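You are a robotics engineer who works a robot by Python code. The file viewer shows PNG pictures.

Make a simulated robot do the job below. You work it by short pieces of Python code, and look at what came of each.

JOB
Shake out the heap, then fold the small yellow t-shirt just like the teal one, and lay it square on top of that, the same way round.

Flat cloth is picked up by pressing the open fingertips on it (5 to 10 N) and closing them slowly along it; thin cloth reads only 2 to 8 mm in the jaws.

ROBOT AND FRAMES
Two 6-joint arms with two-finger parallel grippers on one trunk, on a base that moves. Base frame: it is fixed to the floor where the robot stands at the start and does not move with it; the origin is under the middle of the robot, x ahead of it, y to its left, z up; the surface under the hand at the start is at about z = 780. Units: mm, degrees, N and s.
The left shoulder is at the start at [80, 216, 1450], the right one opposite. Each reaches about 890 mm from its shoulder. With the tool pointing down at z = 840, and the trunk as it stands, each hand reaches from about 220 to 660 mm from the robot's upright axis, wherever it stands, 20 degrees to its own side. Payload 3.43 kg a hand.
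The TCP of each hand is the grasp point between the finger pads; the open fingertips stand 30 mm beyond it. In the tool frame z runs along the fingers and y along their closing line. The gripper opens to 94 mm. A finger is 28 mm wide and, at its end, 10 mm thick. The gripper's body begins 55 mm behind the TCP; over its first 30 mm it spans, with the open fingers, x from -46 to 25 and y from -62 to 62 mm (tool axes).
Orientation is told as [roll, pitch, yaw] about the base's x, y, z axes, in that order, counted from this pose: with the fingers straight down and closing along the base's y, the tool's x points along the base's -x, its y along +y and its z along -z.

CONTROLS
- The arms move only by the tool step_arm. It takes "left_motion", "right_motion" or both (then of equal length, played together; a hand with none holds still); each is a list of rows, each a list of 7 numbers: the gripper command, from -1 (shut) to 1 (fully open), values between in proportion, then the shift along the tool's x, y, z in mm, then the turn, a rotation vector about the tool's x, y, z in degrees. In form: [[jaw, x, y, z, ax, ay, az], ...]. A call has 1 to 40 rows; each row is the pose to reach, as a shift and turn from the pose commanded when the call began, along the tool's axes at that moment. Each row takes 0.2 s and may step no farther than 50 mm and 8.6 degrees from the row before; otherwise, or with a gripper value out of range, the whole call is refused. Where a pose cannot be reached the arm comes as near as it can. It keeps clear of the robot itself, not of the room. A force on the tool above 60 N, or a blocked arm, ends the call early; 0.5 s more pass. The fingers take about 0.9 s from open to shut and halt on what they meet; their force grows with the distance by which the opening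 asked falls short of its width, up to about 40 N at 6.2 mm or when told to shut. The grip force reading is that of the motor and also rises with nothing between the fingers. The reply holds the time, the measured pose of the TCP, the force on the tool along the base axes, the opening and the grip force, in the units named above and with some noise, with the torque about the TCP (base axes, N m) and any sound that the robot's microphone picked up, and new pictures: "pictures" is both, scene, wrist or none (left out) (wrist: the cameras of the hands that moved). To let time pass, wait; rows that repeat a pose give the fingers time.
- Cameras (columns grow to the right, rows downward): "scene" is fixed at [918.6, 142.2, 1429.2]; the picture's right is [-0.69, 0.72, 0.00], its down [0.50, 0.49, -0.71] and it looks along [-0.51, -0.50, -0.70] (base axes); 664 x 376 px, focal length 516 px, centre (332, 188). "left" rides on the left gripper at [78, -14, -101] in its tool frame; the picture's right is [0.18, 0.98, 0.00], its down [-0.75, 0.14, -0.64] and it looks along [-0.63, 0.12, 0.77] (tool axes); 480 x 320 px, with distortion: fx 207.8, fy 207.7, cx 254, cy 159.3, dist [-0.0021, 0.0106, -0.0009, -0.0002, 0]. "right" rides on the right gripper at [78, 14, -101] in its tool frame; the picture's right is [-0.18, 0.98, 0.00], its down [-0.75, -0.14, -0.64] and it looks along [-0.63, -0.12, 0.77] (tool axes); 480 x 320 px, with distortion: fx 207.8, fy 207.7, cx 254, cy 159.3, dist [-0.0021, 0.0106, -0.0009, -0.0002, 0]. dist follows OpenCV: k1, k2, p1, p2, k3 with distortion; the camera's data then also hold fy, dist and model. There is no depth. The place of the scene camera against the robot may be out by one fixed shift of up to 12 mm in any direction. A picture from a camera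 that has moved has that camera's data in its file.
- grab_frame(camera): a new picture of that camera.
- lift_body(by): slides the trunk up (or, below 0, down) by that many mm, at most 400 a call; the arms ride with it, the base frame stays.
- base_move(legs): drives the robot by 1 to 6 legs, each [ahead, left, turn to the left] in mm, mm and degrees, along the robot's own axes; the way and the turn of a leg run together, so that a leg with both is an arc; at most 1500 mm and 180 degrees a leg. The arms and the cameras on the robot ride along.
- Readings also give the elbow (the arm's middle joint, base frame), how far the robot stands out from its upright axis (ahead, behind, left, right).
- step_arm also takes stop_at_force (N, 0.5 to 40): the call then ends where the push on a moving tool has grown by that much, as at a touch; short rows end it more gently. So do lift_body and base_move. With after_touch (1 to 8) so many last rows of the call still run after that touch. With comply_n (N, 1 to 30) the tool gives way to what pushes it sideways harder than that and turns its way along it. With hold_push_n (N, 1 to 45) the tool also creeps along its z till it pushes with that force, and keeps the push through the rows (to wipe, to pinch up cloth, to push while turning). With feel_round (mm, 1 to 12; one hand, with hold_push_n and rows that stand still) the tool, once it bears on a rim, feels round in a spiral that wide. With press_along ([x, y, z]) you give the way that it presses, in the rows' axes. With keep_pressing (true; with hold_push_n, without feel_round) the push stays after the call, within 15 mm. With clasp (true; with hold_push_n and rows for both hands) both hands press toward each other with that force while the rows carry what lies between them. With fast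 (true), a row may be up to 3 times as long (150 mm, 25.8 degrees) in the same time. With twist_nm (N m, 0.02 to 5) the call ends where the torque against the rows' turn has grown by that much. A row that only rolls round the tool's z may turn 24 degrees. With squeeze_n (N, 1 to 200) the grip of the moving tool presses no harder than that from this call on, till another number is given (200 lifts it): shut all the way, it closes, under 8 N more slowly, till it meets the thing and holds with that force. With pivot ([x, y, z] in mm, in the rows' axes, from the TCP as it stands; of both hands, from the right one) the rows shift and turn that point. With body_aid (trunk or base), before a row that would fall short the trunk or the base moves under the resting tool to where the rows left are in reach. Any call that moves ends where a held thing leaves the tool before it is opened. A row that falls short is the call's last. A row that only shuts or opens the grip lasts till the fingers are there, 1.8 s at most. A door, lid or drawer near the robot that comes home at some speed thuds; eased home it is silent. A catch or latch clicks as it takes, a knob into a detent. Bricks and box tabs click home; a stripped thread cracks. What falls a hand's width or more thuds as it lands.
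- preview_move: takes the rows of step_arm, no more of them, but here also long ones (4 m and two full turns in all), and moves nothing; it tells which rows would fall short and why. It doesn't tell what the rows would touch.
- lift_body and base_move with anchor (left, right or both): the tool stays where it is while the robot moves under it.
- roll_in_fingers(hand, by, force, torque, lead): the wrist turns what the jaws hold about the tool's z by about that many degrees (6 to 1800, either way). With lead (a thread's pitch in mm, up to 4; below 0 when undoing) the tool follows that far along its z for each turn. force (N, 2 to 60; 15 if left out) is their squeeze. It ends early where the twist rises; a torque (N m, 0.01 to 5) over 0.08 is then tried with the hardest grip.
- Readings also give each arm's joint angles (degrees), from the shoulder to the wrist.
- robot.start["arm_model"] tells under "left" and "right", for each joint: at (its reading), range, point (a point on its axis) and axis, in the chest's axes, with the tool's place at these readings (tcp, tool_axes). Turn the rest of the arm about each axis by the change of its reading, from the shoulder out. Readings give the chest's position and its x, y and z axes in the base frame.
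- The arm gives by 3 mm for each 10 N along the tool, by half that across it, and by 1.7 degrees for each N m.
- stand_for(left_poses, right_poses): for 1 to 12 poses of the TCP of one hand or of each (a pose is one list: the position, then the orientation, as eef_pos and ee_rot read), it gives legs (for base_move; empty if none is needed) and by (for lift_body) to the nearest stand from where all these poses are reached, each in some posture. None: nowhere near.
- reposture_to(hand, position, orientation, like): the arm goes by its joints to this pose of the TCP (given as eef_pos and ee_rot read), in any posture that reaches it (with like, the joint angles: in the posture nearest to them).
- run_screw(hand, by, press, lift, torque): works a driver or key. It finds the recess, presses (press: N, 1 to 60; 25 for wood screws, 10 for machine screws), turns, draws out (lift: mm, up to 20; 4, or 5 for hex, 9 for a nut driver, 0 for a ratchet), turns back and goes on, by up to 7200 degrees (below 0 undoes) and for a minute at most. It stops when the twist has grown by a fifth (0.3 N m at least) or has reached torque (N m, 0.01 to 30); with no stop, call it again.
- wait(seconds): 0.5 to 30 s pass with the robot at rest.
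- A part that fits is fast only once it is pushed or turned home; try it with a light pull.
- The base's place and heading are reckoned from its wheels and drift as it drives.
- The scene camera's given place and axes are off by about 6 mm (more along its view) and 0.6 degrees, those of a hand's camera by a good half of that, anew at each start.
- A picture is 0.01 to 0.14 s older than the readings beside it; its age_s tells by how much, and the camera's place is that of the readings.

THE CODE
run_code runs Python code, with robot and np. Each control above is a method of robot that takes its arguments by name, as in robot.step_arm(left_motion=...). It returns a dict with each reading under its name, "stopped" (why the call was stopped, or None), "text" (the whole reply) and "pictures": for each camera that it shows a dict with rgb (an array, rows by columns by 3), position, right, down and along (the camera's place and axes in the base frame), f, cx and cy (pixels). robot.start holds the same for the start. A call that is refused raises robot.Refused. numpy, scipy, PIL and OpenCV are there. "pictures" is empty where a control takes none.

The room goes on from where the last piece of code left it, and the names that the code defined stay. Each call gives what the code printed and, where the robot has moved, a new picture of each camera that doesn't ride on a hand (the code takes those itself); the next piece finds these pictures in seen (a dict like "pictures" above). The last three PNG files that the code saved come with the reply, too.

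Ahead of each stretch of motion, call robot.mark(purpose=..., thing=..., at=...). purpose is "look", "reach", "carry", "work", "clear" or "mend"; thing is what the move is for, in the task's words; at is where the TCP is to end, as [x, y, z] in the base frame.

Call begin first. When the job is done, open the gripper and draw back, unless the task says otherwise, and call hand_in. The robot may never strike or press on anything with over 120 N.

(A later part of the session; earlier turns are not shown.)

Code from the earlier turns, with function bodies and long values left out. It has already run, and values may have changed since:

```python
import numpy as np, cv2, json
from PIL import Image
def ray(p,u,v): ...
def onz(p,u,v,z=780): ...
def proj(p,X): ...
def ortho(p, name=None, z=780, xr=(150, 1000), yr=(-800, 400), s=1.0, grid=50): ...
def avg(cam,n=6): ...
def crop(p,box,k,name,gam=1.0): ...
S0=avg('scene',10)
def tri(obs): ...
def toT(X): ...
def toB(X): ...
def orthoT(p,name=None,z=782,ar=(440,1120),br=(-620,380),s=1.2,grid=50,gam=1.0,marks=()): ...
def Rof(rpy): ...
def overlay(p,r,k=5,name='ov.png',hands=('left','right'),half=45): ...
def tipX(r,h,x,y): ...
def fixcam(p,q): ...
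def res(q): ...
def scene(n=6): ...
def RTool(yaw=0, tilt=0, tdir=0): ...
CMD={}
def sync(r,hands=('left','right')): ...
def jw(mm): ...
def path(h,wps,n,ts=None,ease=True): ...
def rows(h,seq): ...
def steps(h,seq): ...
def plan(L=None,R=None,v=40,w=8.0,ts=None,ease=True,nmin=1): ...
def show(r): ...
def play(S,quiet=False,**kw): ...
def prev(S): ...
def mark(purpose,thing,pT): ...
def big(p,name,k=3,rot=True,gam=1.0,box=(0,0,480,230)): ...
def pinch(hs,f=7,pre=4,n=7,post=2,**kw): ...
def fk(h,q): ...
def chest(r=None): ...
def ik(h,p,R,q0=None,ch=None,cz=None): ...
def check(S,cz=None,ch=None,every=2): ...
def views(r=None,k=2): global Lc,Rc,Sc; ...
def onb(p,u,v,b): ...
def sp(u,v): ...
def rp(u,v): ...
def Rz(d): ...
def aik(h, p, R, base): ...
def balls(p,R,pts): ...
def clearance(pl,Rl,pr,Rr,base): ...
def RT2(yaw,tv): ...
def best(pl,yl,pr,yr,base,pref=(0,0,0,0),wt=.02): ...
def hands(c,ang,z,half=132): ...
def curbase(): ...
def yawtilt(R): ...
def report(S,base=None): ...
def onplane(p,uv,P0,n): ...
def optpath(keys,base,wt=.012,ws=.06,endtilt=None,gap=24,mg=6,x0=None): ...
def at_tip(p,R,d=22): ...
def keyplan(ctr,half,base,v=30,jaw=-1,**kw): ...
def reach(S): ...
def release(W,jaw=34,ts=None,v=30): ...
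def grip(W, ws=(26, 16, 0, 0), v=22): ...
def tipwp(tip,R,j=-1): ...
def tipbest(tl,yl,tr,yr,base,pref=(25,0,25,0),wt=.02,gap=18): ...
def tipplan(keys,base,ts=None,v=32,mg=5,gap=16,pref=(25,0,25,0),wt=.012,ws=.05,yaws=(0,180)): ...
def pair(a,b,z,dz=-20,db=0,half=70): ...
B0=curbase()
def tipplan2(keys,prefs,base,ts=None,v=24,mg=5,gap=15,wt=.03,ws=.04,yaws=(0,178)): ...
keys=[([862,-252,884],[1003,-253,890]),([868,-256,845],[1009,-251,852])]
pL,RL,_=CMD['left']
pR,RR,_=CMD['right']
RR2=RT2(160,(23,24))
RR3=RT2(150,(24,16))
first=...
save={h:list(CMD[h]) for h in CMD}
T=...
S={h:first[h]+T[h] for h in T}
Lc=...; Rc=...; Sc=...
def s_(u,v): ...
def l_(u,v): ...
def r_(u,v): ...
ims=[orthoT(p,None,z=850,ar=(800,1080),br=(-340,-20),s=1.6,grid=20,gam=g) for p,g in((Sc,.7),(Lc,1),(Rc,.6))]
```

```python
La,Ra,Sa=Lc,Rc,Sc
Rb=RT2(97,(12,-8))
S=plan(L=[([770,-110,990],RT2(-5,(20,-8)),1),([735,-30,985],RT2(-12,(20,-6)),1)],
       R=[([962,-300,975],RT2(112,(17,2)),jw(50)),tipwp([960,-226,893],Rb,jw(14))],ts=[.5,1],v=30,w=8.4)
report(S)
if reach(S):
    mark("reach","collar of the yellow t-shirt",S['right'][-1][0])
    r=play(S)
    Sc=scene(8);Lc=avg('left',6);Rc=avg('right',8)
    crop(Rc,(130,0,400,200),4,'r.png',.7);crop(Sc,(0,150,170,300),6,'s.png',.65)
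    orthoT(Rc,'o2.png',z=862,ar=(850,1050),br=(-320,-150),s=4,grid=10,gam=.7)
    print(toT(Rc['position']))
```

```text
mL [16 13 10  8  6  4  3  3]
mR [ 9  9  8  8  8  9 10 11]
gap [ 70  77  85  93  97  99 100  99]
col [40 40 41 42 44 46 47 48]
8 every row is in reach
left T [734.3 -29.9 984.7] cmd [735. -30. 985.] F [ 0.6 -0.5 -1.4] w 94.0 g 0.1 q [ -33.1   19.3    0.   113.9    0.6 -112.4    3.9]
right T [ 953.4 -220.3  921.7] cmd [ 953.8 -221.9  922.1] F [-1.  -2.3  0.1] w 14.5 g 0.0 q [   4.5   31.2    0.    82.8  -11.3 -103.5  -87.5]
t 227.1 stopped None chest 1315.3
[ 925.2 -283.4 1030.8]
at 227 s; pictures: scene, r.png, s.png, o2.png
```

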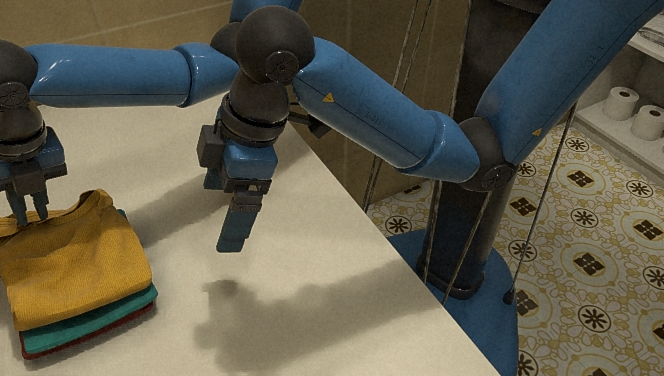

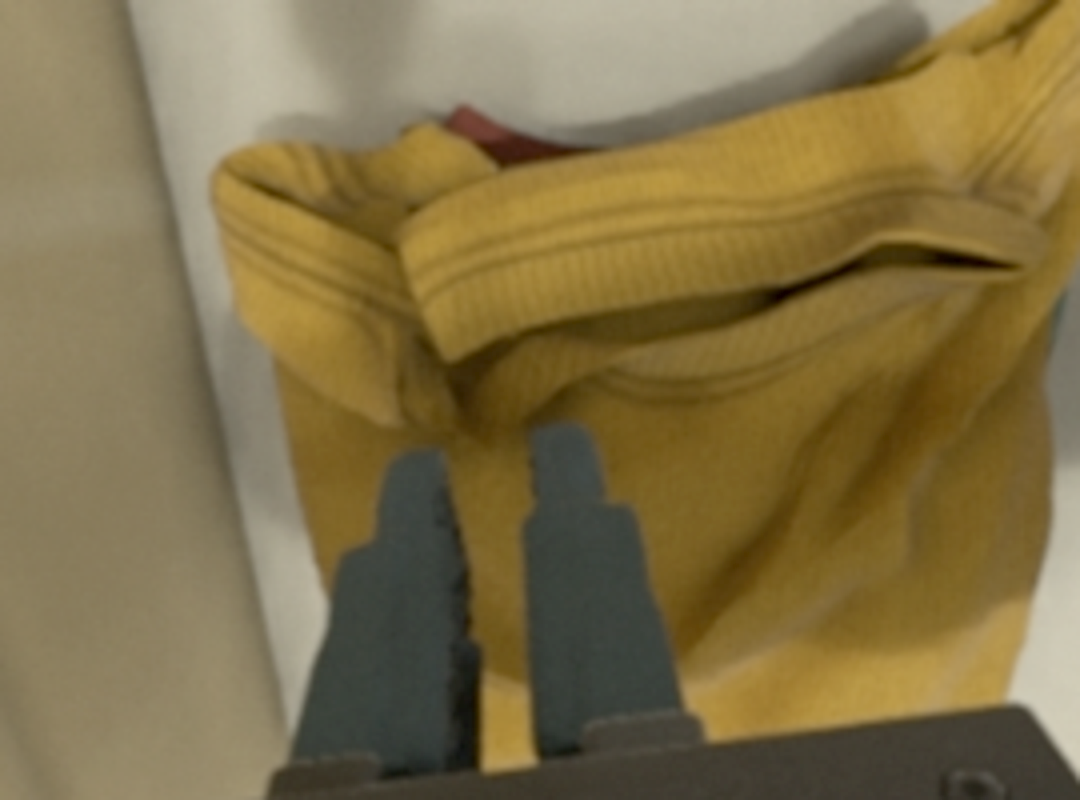

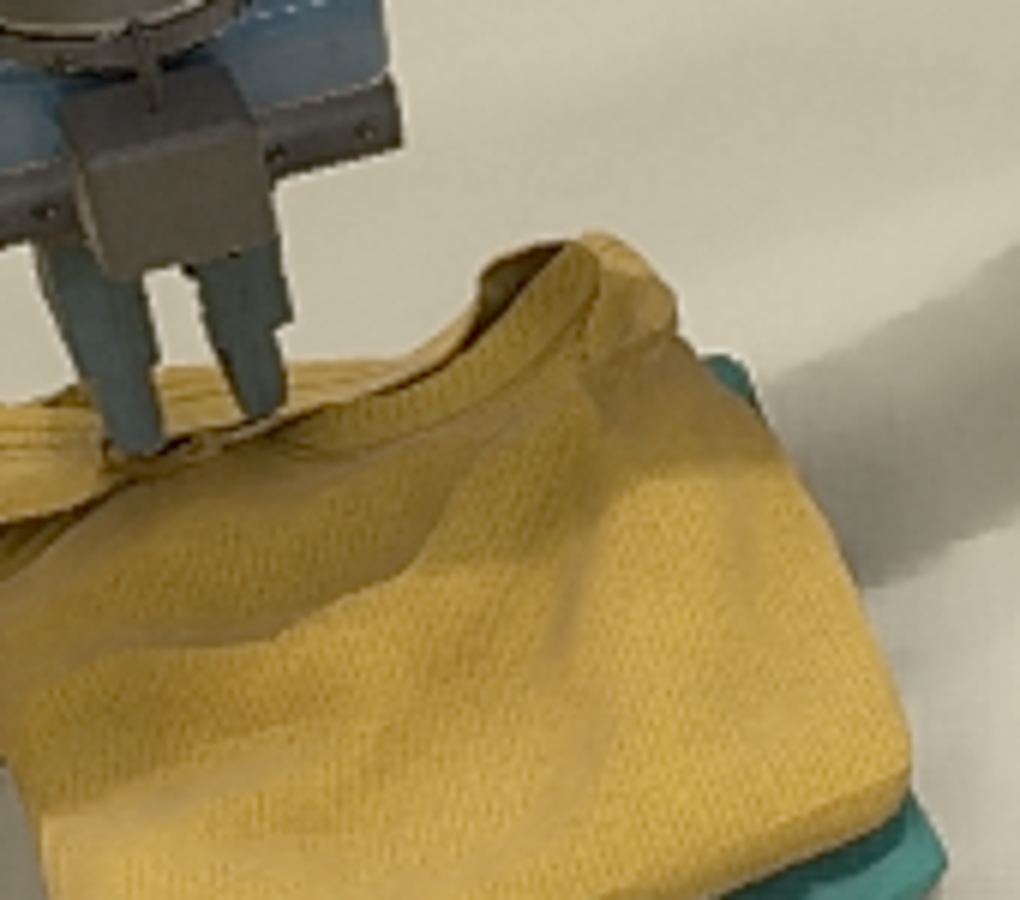

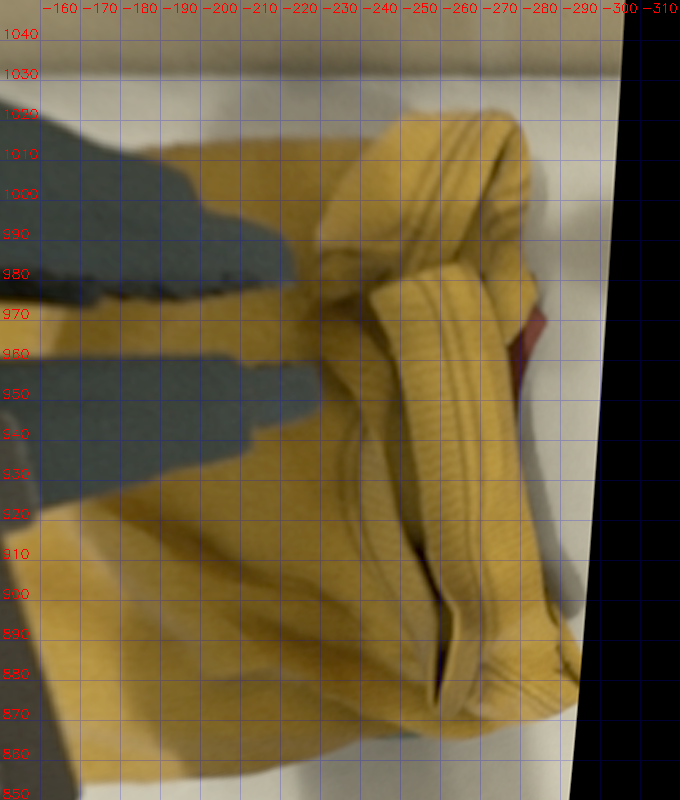

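```python
j=CMD['right'][2]
S=plan(R=[tipwp([961,-224,864],Rb,j),tipwp([962,-230,854],Rb,j),tipwp([963,-262,857],Rb,j),tipwp([964,-292,856],Rb,j),tipwp([964,-308,872],Rb,j),tipwp([955,-300,935],RT2(95,(16,0)),j)],ts=[1,1.6,2.9,4.1,4.8,6],v=20)
if reach(S):
    mark("work","smooth the collar of the yellow t-shirt outward",S['right'][-1][0])
    r=play(S)
    Sc=scene(8);Lc=avg('left',6);Rc=avg('right',8)
    crop(Rc,(130,0,400,210),4,'r.png',.7);crop(Sc,(0,170,190,376),5,'s.png',.65);crop(Lc,(20,0,380,210),3,'l.png',.9)
```

```text
15 every row is in reach
left T [734.5 -30.1 984.8] cmd [735. -30. 985.] F [ 0.7 -0.5 -1.2] w 94.0 g 0.1 q [ -33.1   19.4    0.   113.9    0.5 -112.4    4. ]
right T [ 945.5 -299.4  964.2] cmd [ 946.7 -300.   963.8] F [-1.  -1.8 -1.3] w 14.5 g 0.0 q [  16.4   28.4    0.    95.6   -0.5 -107.6  -94. ]
t 230.5 stopped None chest 1315.2
at 231 s; pictures: scene, r.png, s.png, l.png
```

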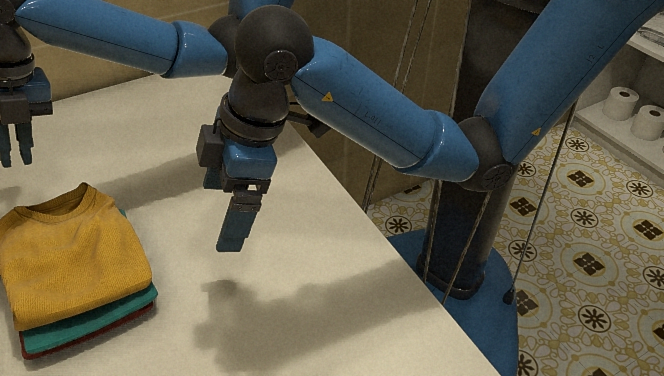

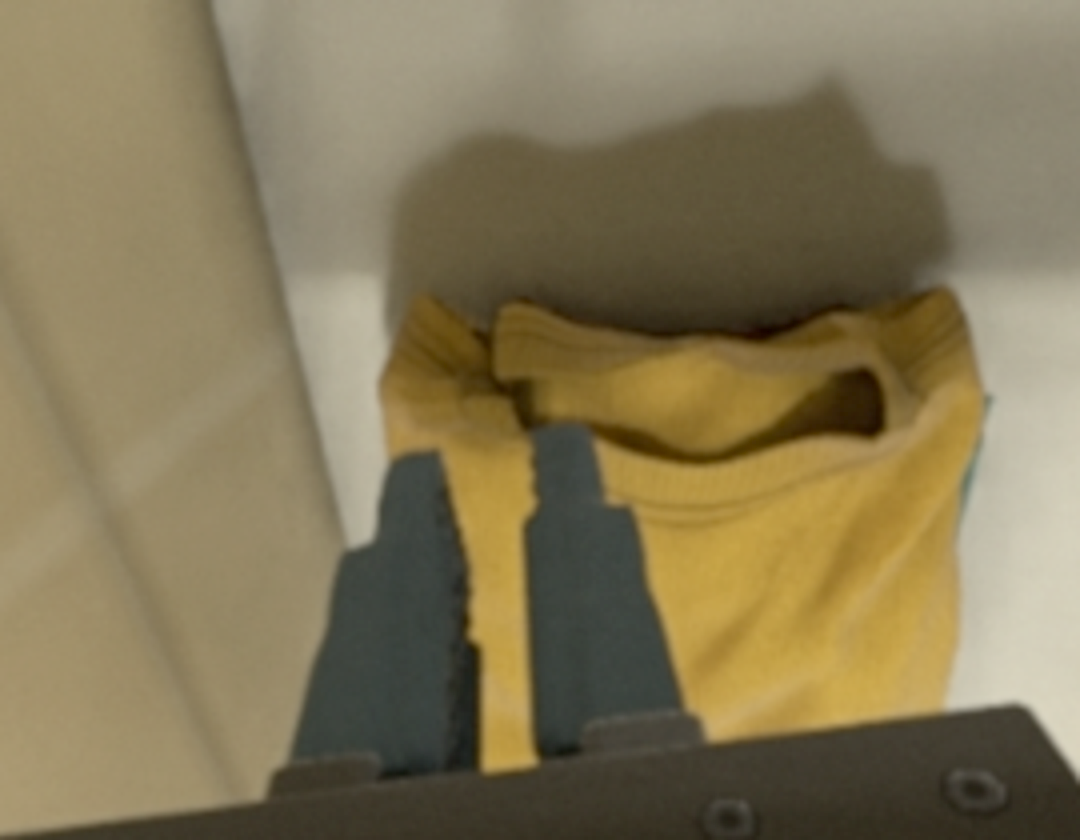

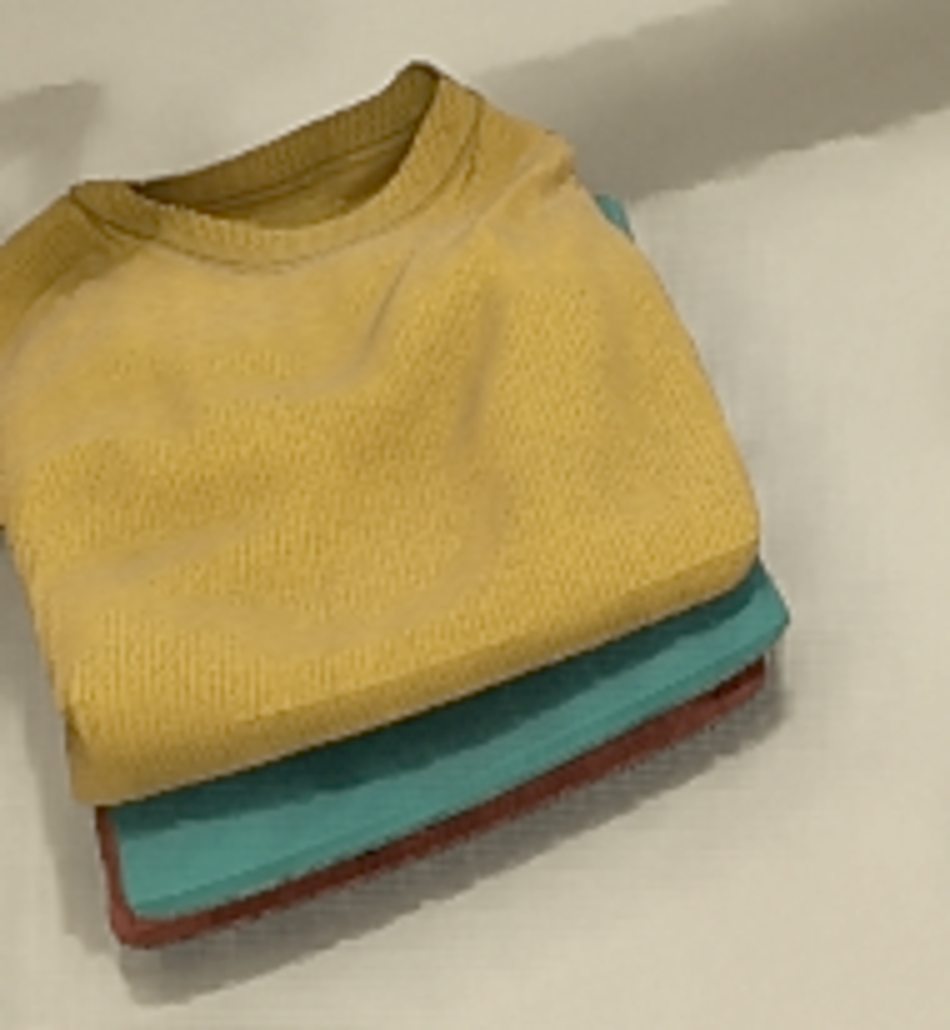

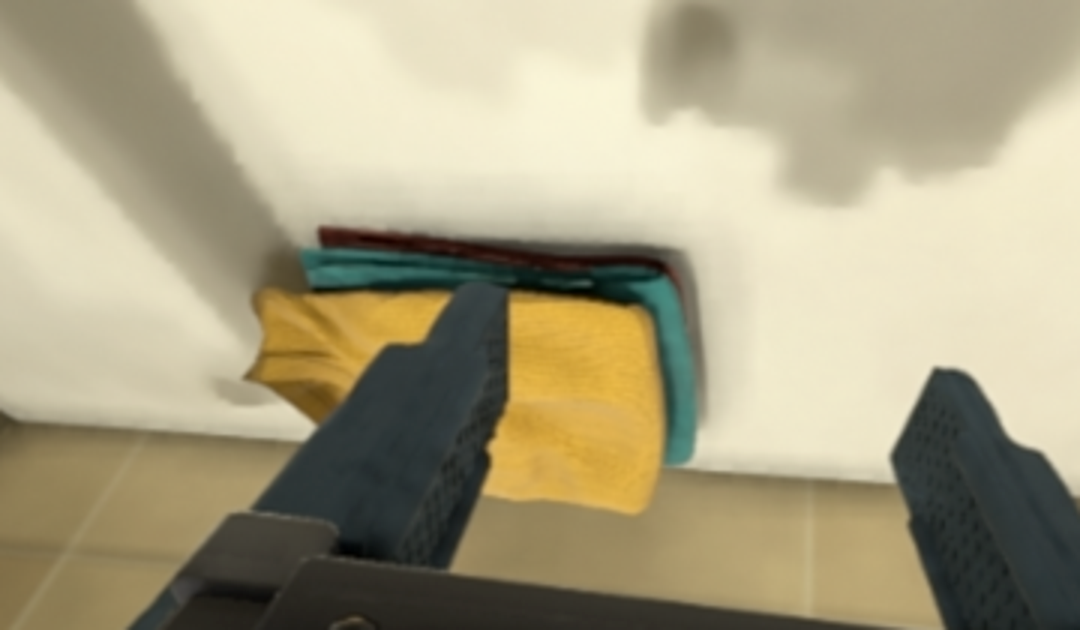

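```python
def s_(u,v): return (Sc,u/5-.4,170+v/5-.4)
def l_(u,v): return (Lc,20+u/3-.33,v/3-.33)
def r_(u,v): return (Rc,130+u/4-.38,v/4-.38)
for nm,obs in [('near shoulder',[l_(258,293),r_(945,288)]),('near neck tip',[s_(422,62),l_(246,377),r_(878,372)]),('far neck tip',[s_(75,188),r_(500,378)]),
               ('near fold',[s_(758,540),l_(648,312)]),('far fold',[s_(72,720),l_(640,514)])]:
    X,e=tri(obs);print(nm,toT(X),np.array(e))
print('far shoulder',[toT(onz(Rc,130+425/4,297/4,z)) for z in(835,850,862)])
print('teal',[toT(onz(Lc,20+u/3,v/3,811)) for u,v in((690,462),(668,275),(305,250))])
a=orthoT(Rc,None,z=850,ar=(820,1060),br=(-340,-40),s=2.2,grid=20,gam=.7);b=orthoT(Lc,None,z=835,ar=(820,1060),br=(-340,-40),s=2.2,grid=20,gam=1)
Image.fromarray(np.hstack([a,b])).save('o2.png')
print('stack shift px',np.abs(Sc['rgb'][330:362,15:160].astype(int)-S0['rgb'][330:362,15:160]).mean())
```

```text
near shoulder [ 867.1 -298.2  814.3] [0.6 0.6]
near neck tip [ 884.8 -295.3  860.6] [1.1 1.5 0.9]
far neck tip [ 981.7 -289.9  860.2] [5.6 5.6]
near fold [843.7 -75.3 840.7] [2.9 2.9]
far fold [1009.1  -93.2  863. ] [1.4 1.4]
far shoulder [array([1003.8, -302.3,  835. ]), array([ 997.5, -307.3,  850. ]), array([ 992.4, -311.3,  862. ])]
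teal [array([1024.5,  -65. ,  811. ]), array([845.4, -66.8, 811. ]), array([ 838.8, -254.7,  811. ])]
stack shift px 8.167313218390804
at 231 s; pictures: o2.png
```

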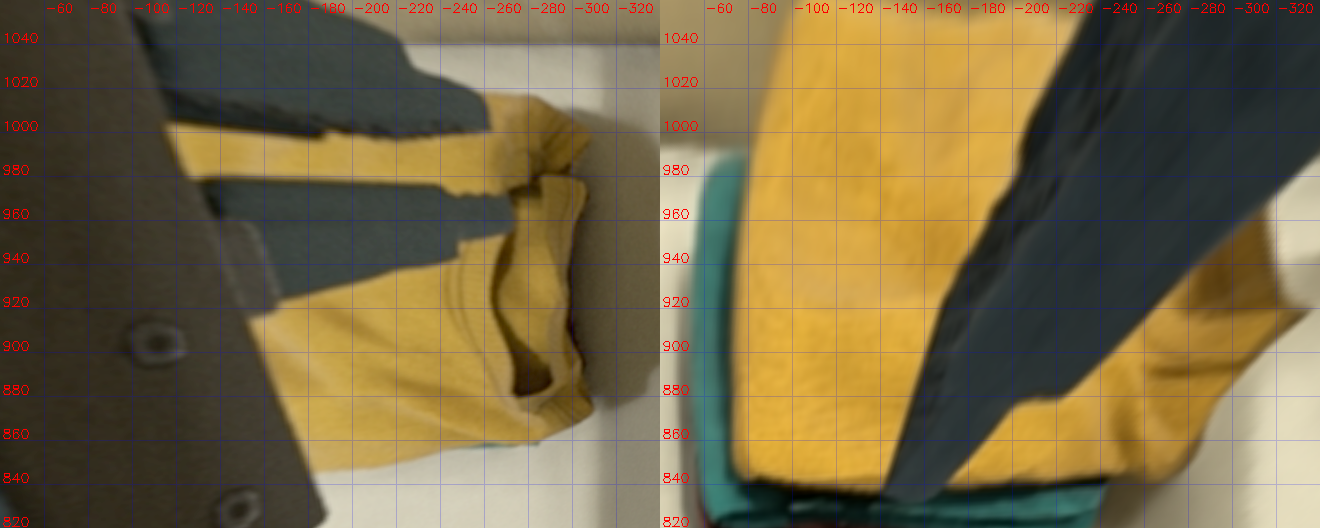

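```python
Rb=RT2(90,(5,0))
S=plan(R=[tipwp([938,-205,925],RT2(92,(10,0)),jw(80)),tipwp([932,-140,888],Rb,1),tipwp([932,-136,858],Rb,1),tipwp([932,-136,837],Rb,1)],ts=[1,2,2.6,3.2],v=28)
save=list(CMD['right']);CMD['right']=list(S['right'][-1])
T=plan(R=[tipwp([935,-116,837],Rb,1)],v=6);CMD['right']=save
A={'right':S['right']+T['right']};report({'left':[tuple(CMD['left'])]*len(A['right']),'right':A['right']})
if reach(A):
    mark("work","square the yellow t-shirt on the teal one",T['right'][-1][0])
    r=play(A)
    Sc=scene(8);Lc=avg('left',6)
    crop(Sc,(0,170,190,376),5,'s.png',.65);crop(Lc,(20,0,380,210),3,'l.png',.9)
```

```text
mL [3 3 3 3 3 3 3 3 3 3 3 3 3 3 3 3 3 3]
mR [ 6  5  5  4  4  5  6  8 10 12 14 15 15 16 16 16 16 17]
gap [156 143 128 113  99  83  70  65  63  63  64  64  64  62  59  56  53  51]
col [48 48 48 48 48 48 48 48 48 48 48 48 48 48 48 48 48 48]
18 every row is in reach
left T [734.5 -30.2 984.8] cmd [735. -30. 985.] F [ 0.7 -0.6 -1.3] w 94.0 g 0.1 q [ -33.1   19.4    0.   113.9    0.5 -112.4    4. ]
right T [ 932.1 -115.4  867.1] cmd [ 932.4 -116.   866.9] F [-2.2 -2.5  0.6] w 94.0 g 0.0 q [ -3.1  33.7   0.   69.5  -2.2 -98.2 -69.8]
t 234.4 stopped None chest 1315.3
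at 235 s; pictures: scene, s.png, l.png
```

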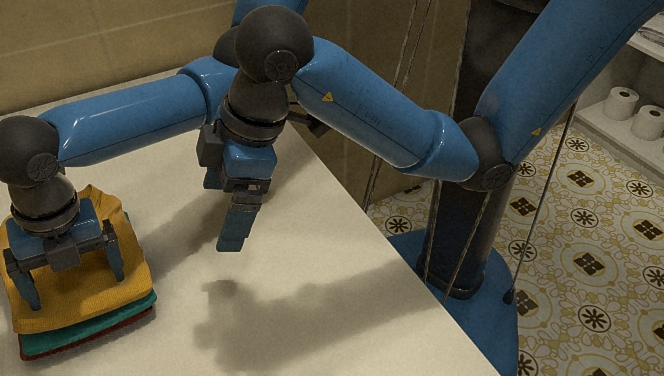

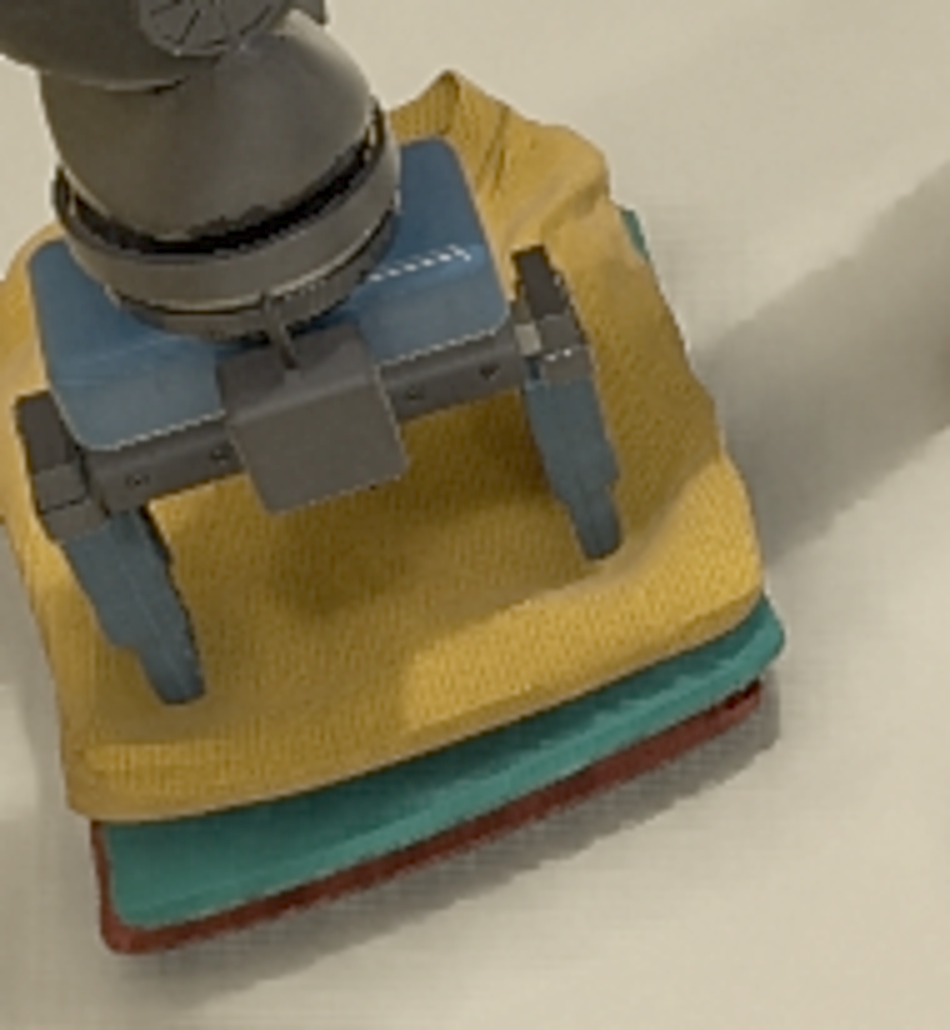

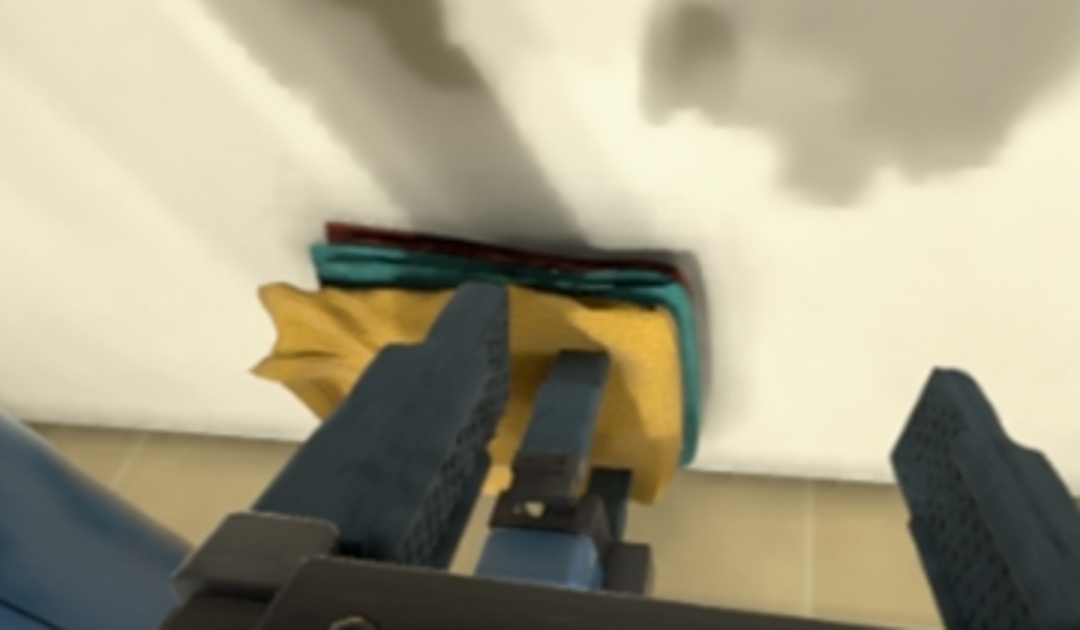

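```python
mark("clear","yellow t-shirt",[880,-330,985])
S=plan(R=[([932,-116,925],None,1),([880,-330,985],RT2(90,(18,0)),1)],ts=[.3,1],v=32)
ok=reach(S); print(ok)
if ok:
    play(S)
views()
```

```text
15 every row is in reach
True
left T [734.5 -30.6 984.9] cmd [735. -30. 985.] F [ 0.7 -0.6 -1.4] w 94.0 g 0.2 q [ -33.1   19.4    0.   113.9    0.5 -112.4    4. ]
right T [ 878.6 -330.   984.5] cmd [ 880. -330.  985.] F [ 0.1 -1.  -1.3] w 94.0 g 0.1 q [  20.4   20.1    0.   113.3    0.9 -115.1  -92.3]
t 238.2 stopped None chest 1315.3
at 238 s; pictures: scene, hands.png, scene2.png
```

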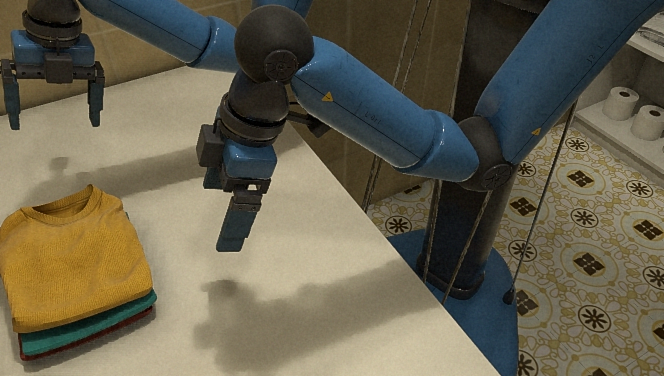

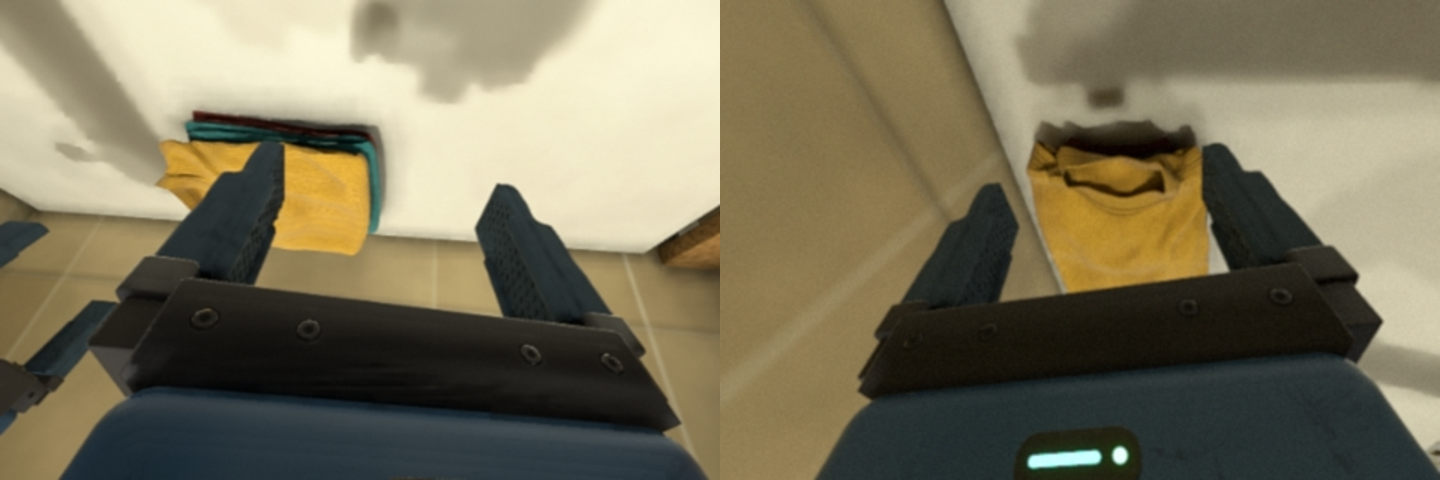

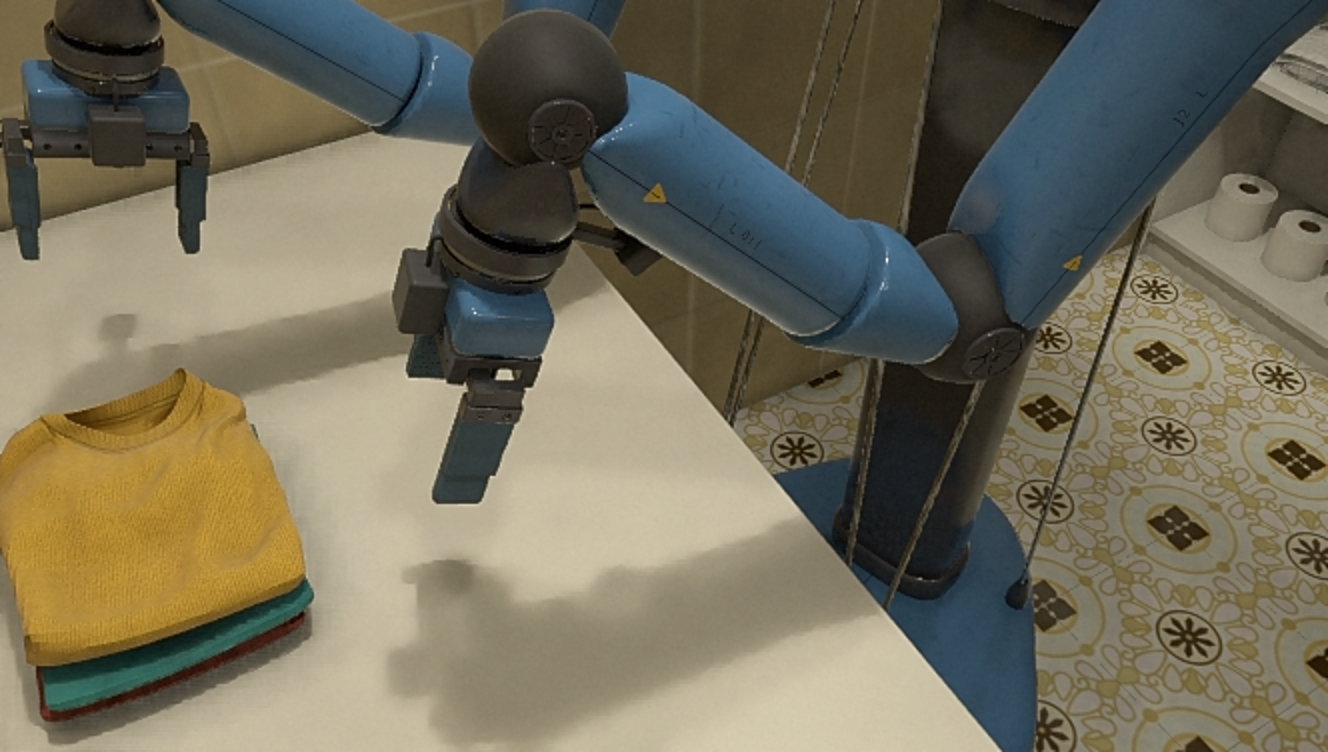

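```python
ps=scene(4); pl=avg("left",4); pr=avg("right",4)
crop(ps,(0,170,180,376),5,"fs.png",0.8)
crop(pl,(90,55,280,185),6,"fl.png",0.8)
crop(pr,(180,60,350,210),6,"fr.png",0.7)
```

```text
at 238 s; pictures: fs.png, fl.png, fr.png
```

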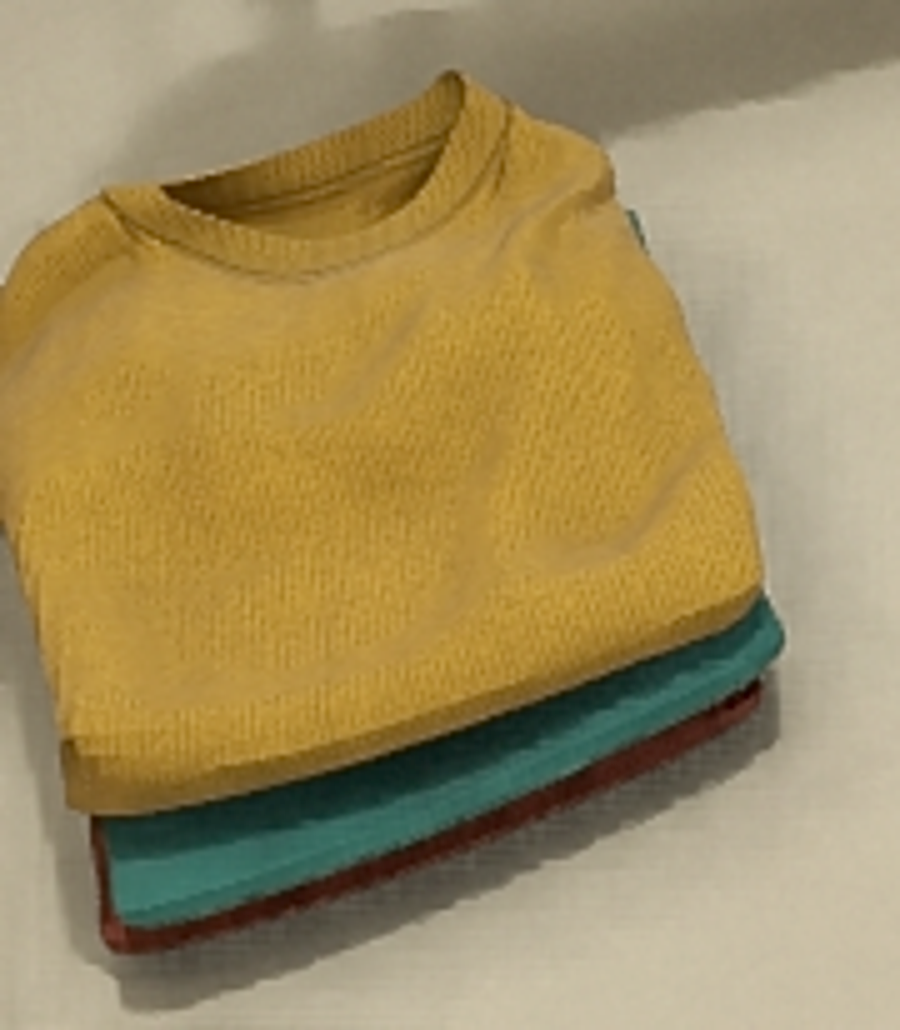

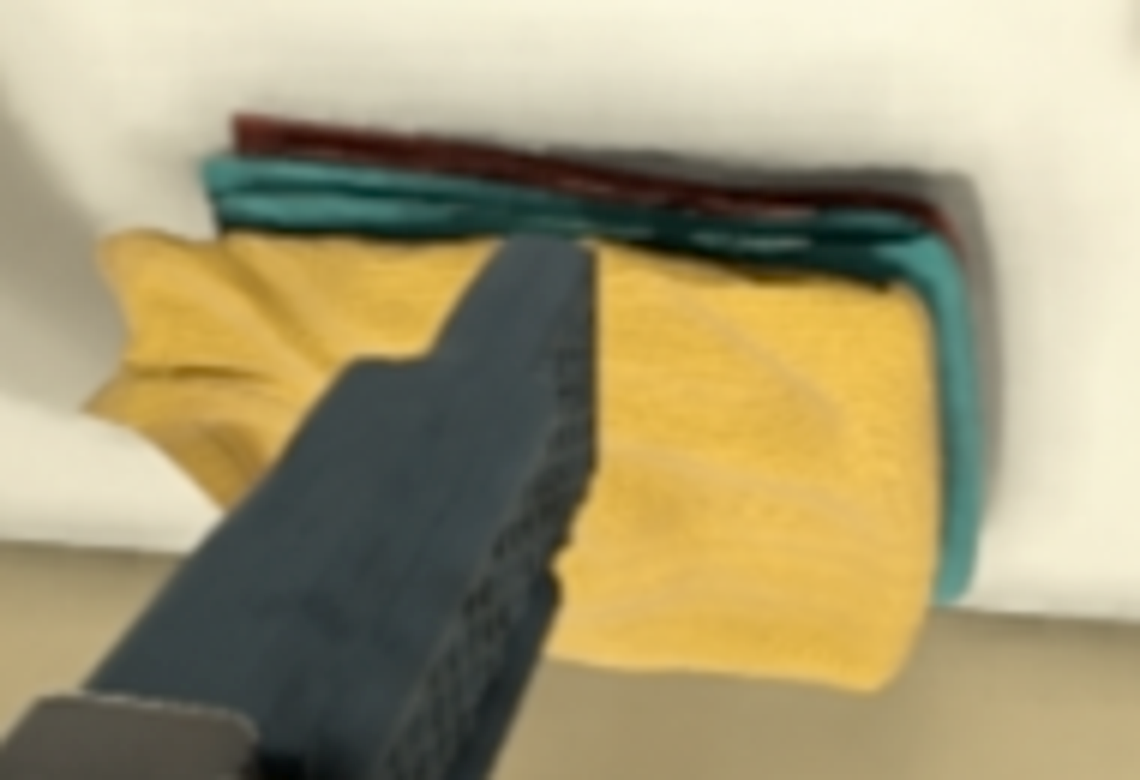

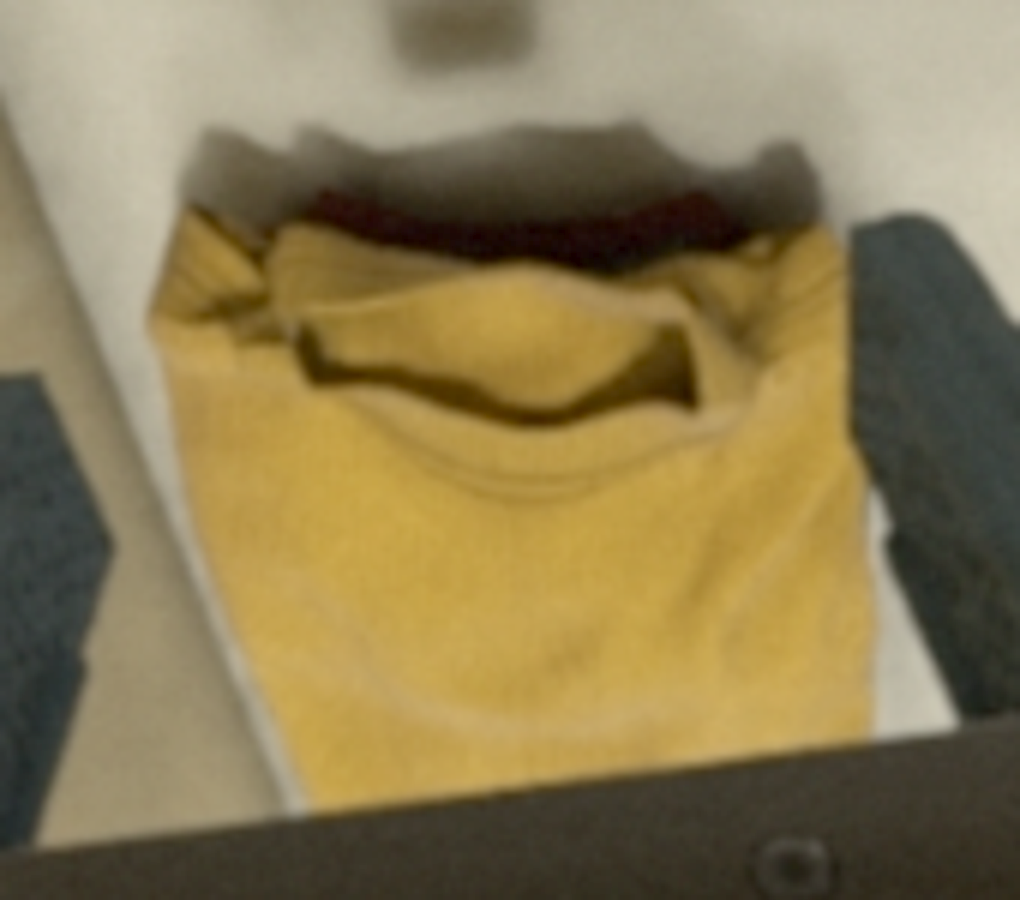

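Request:
hand_in()

```text
Handed in.
```

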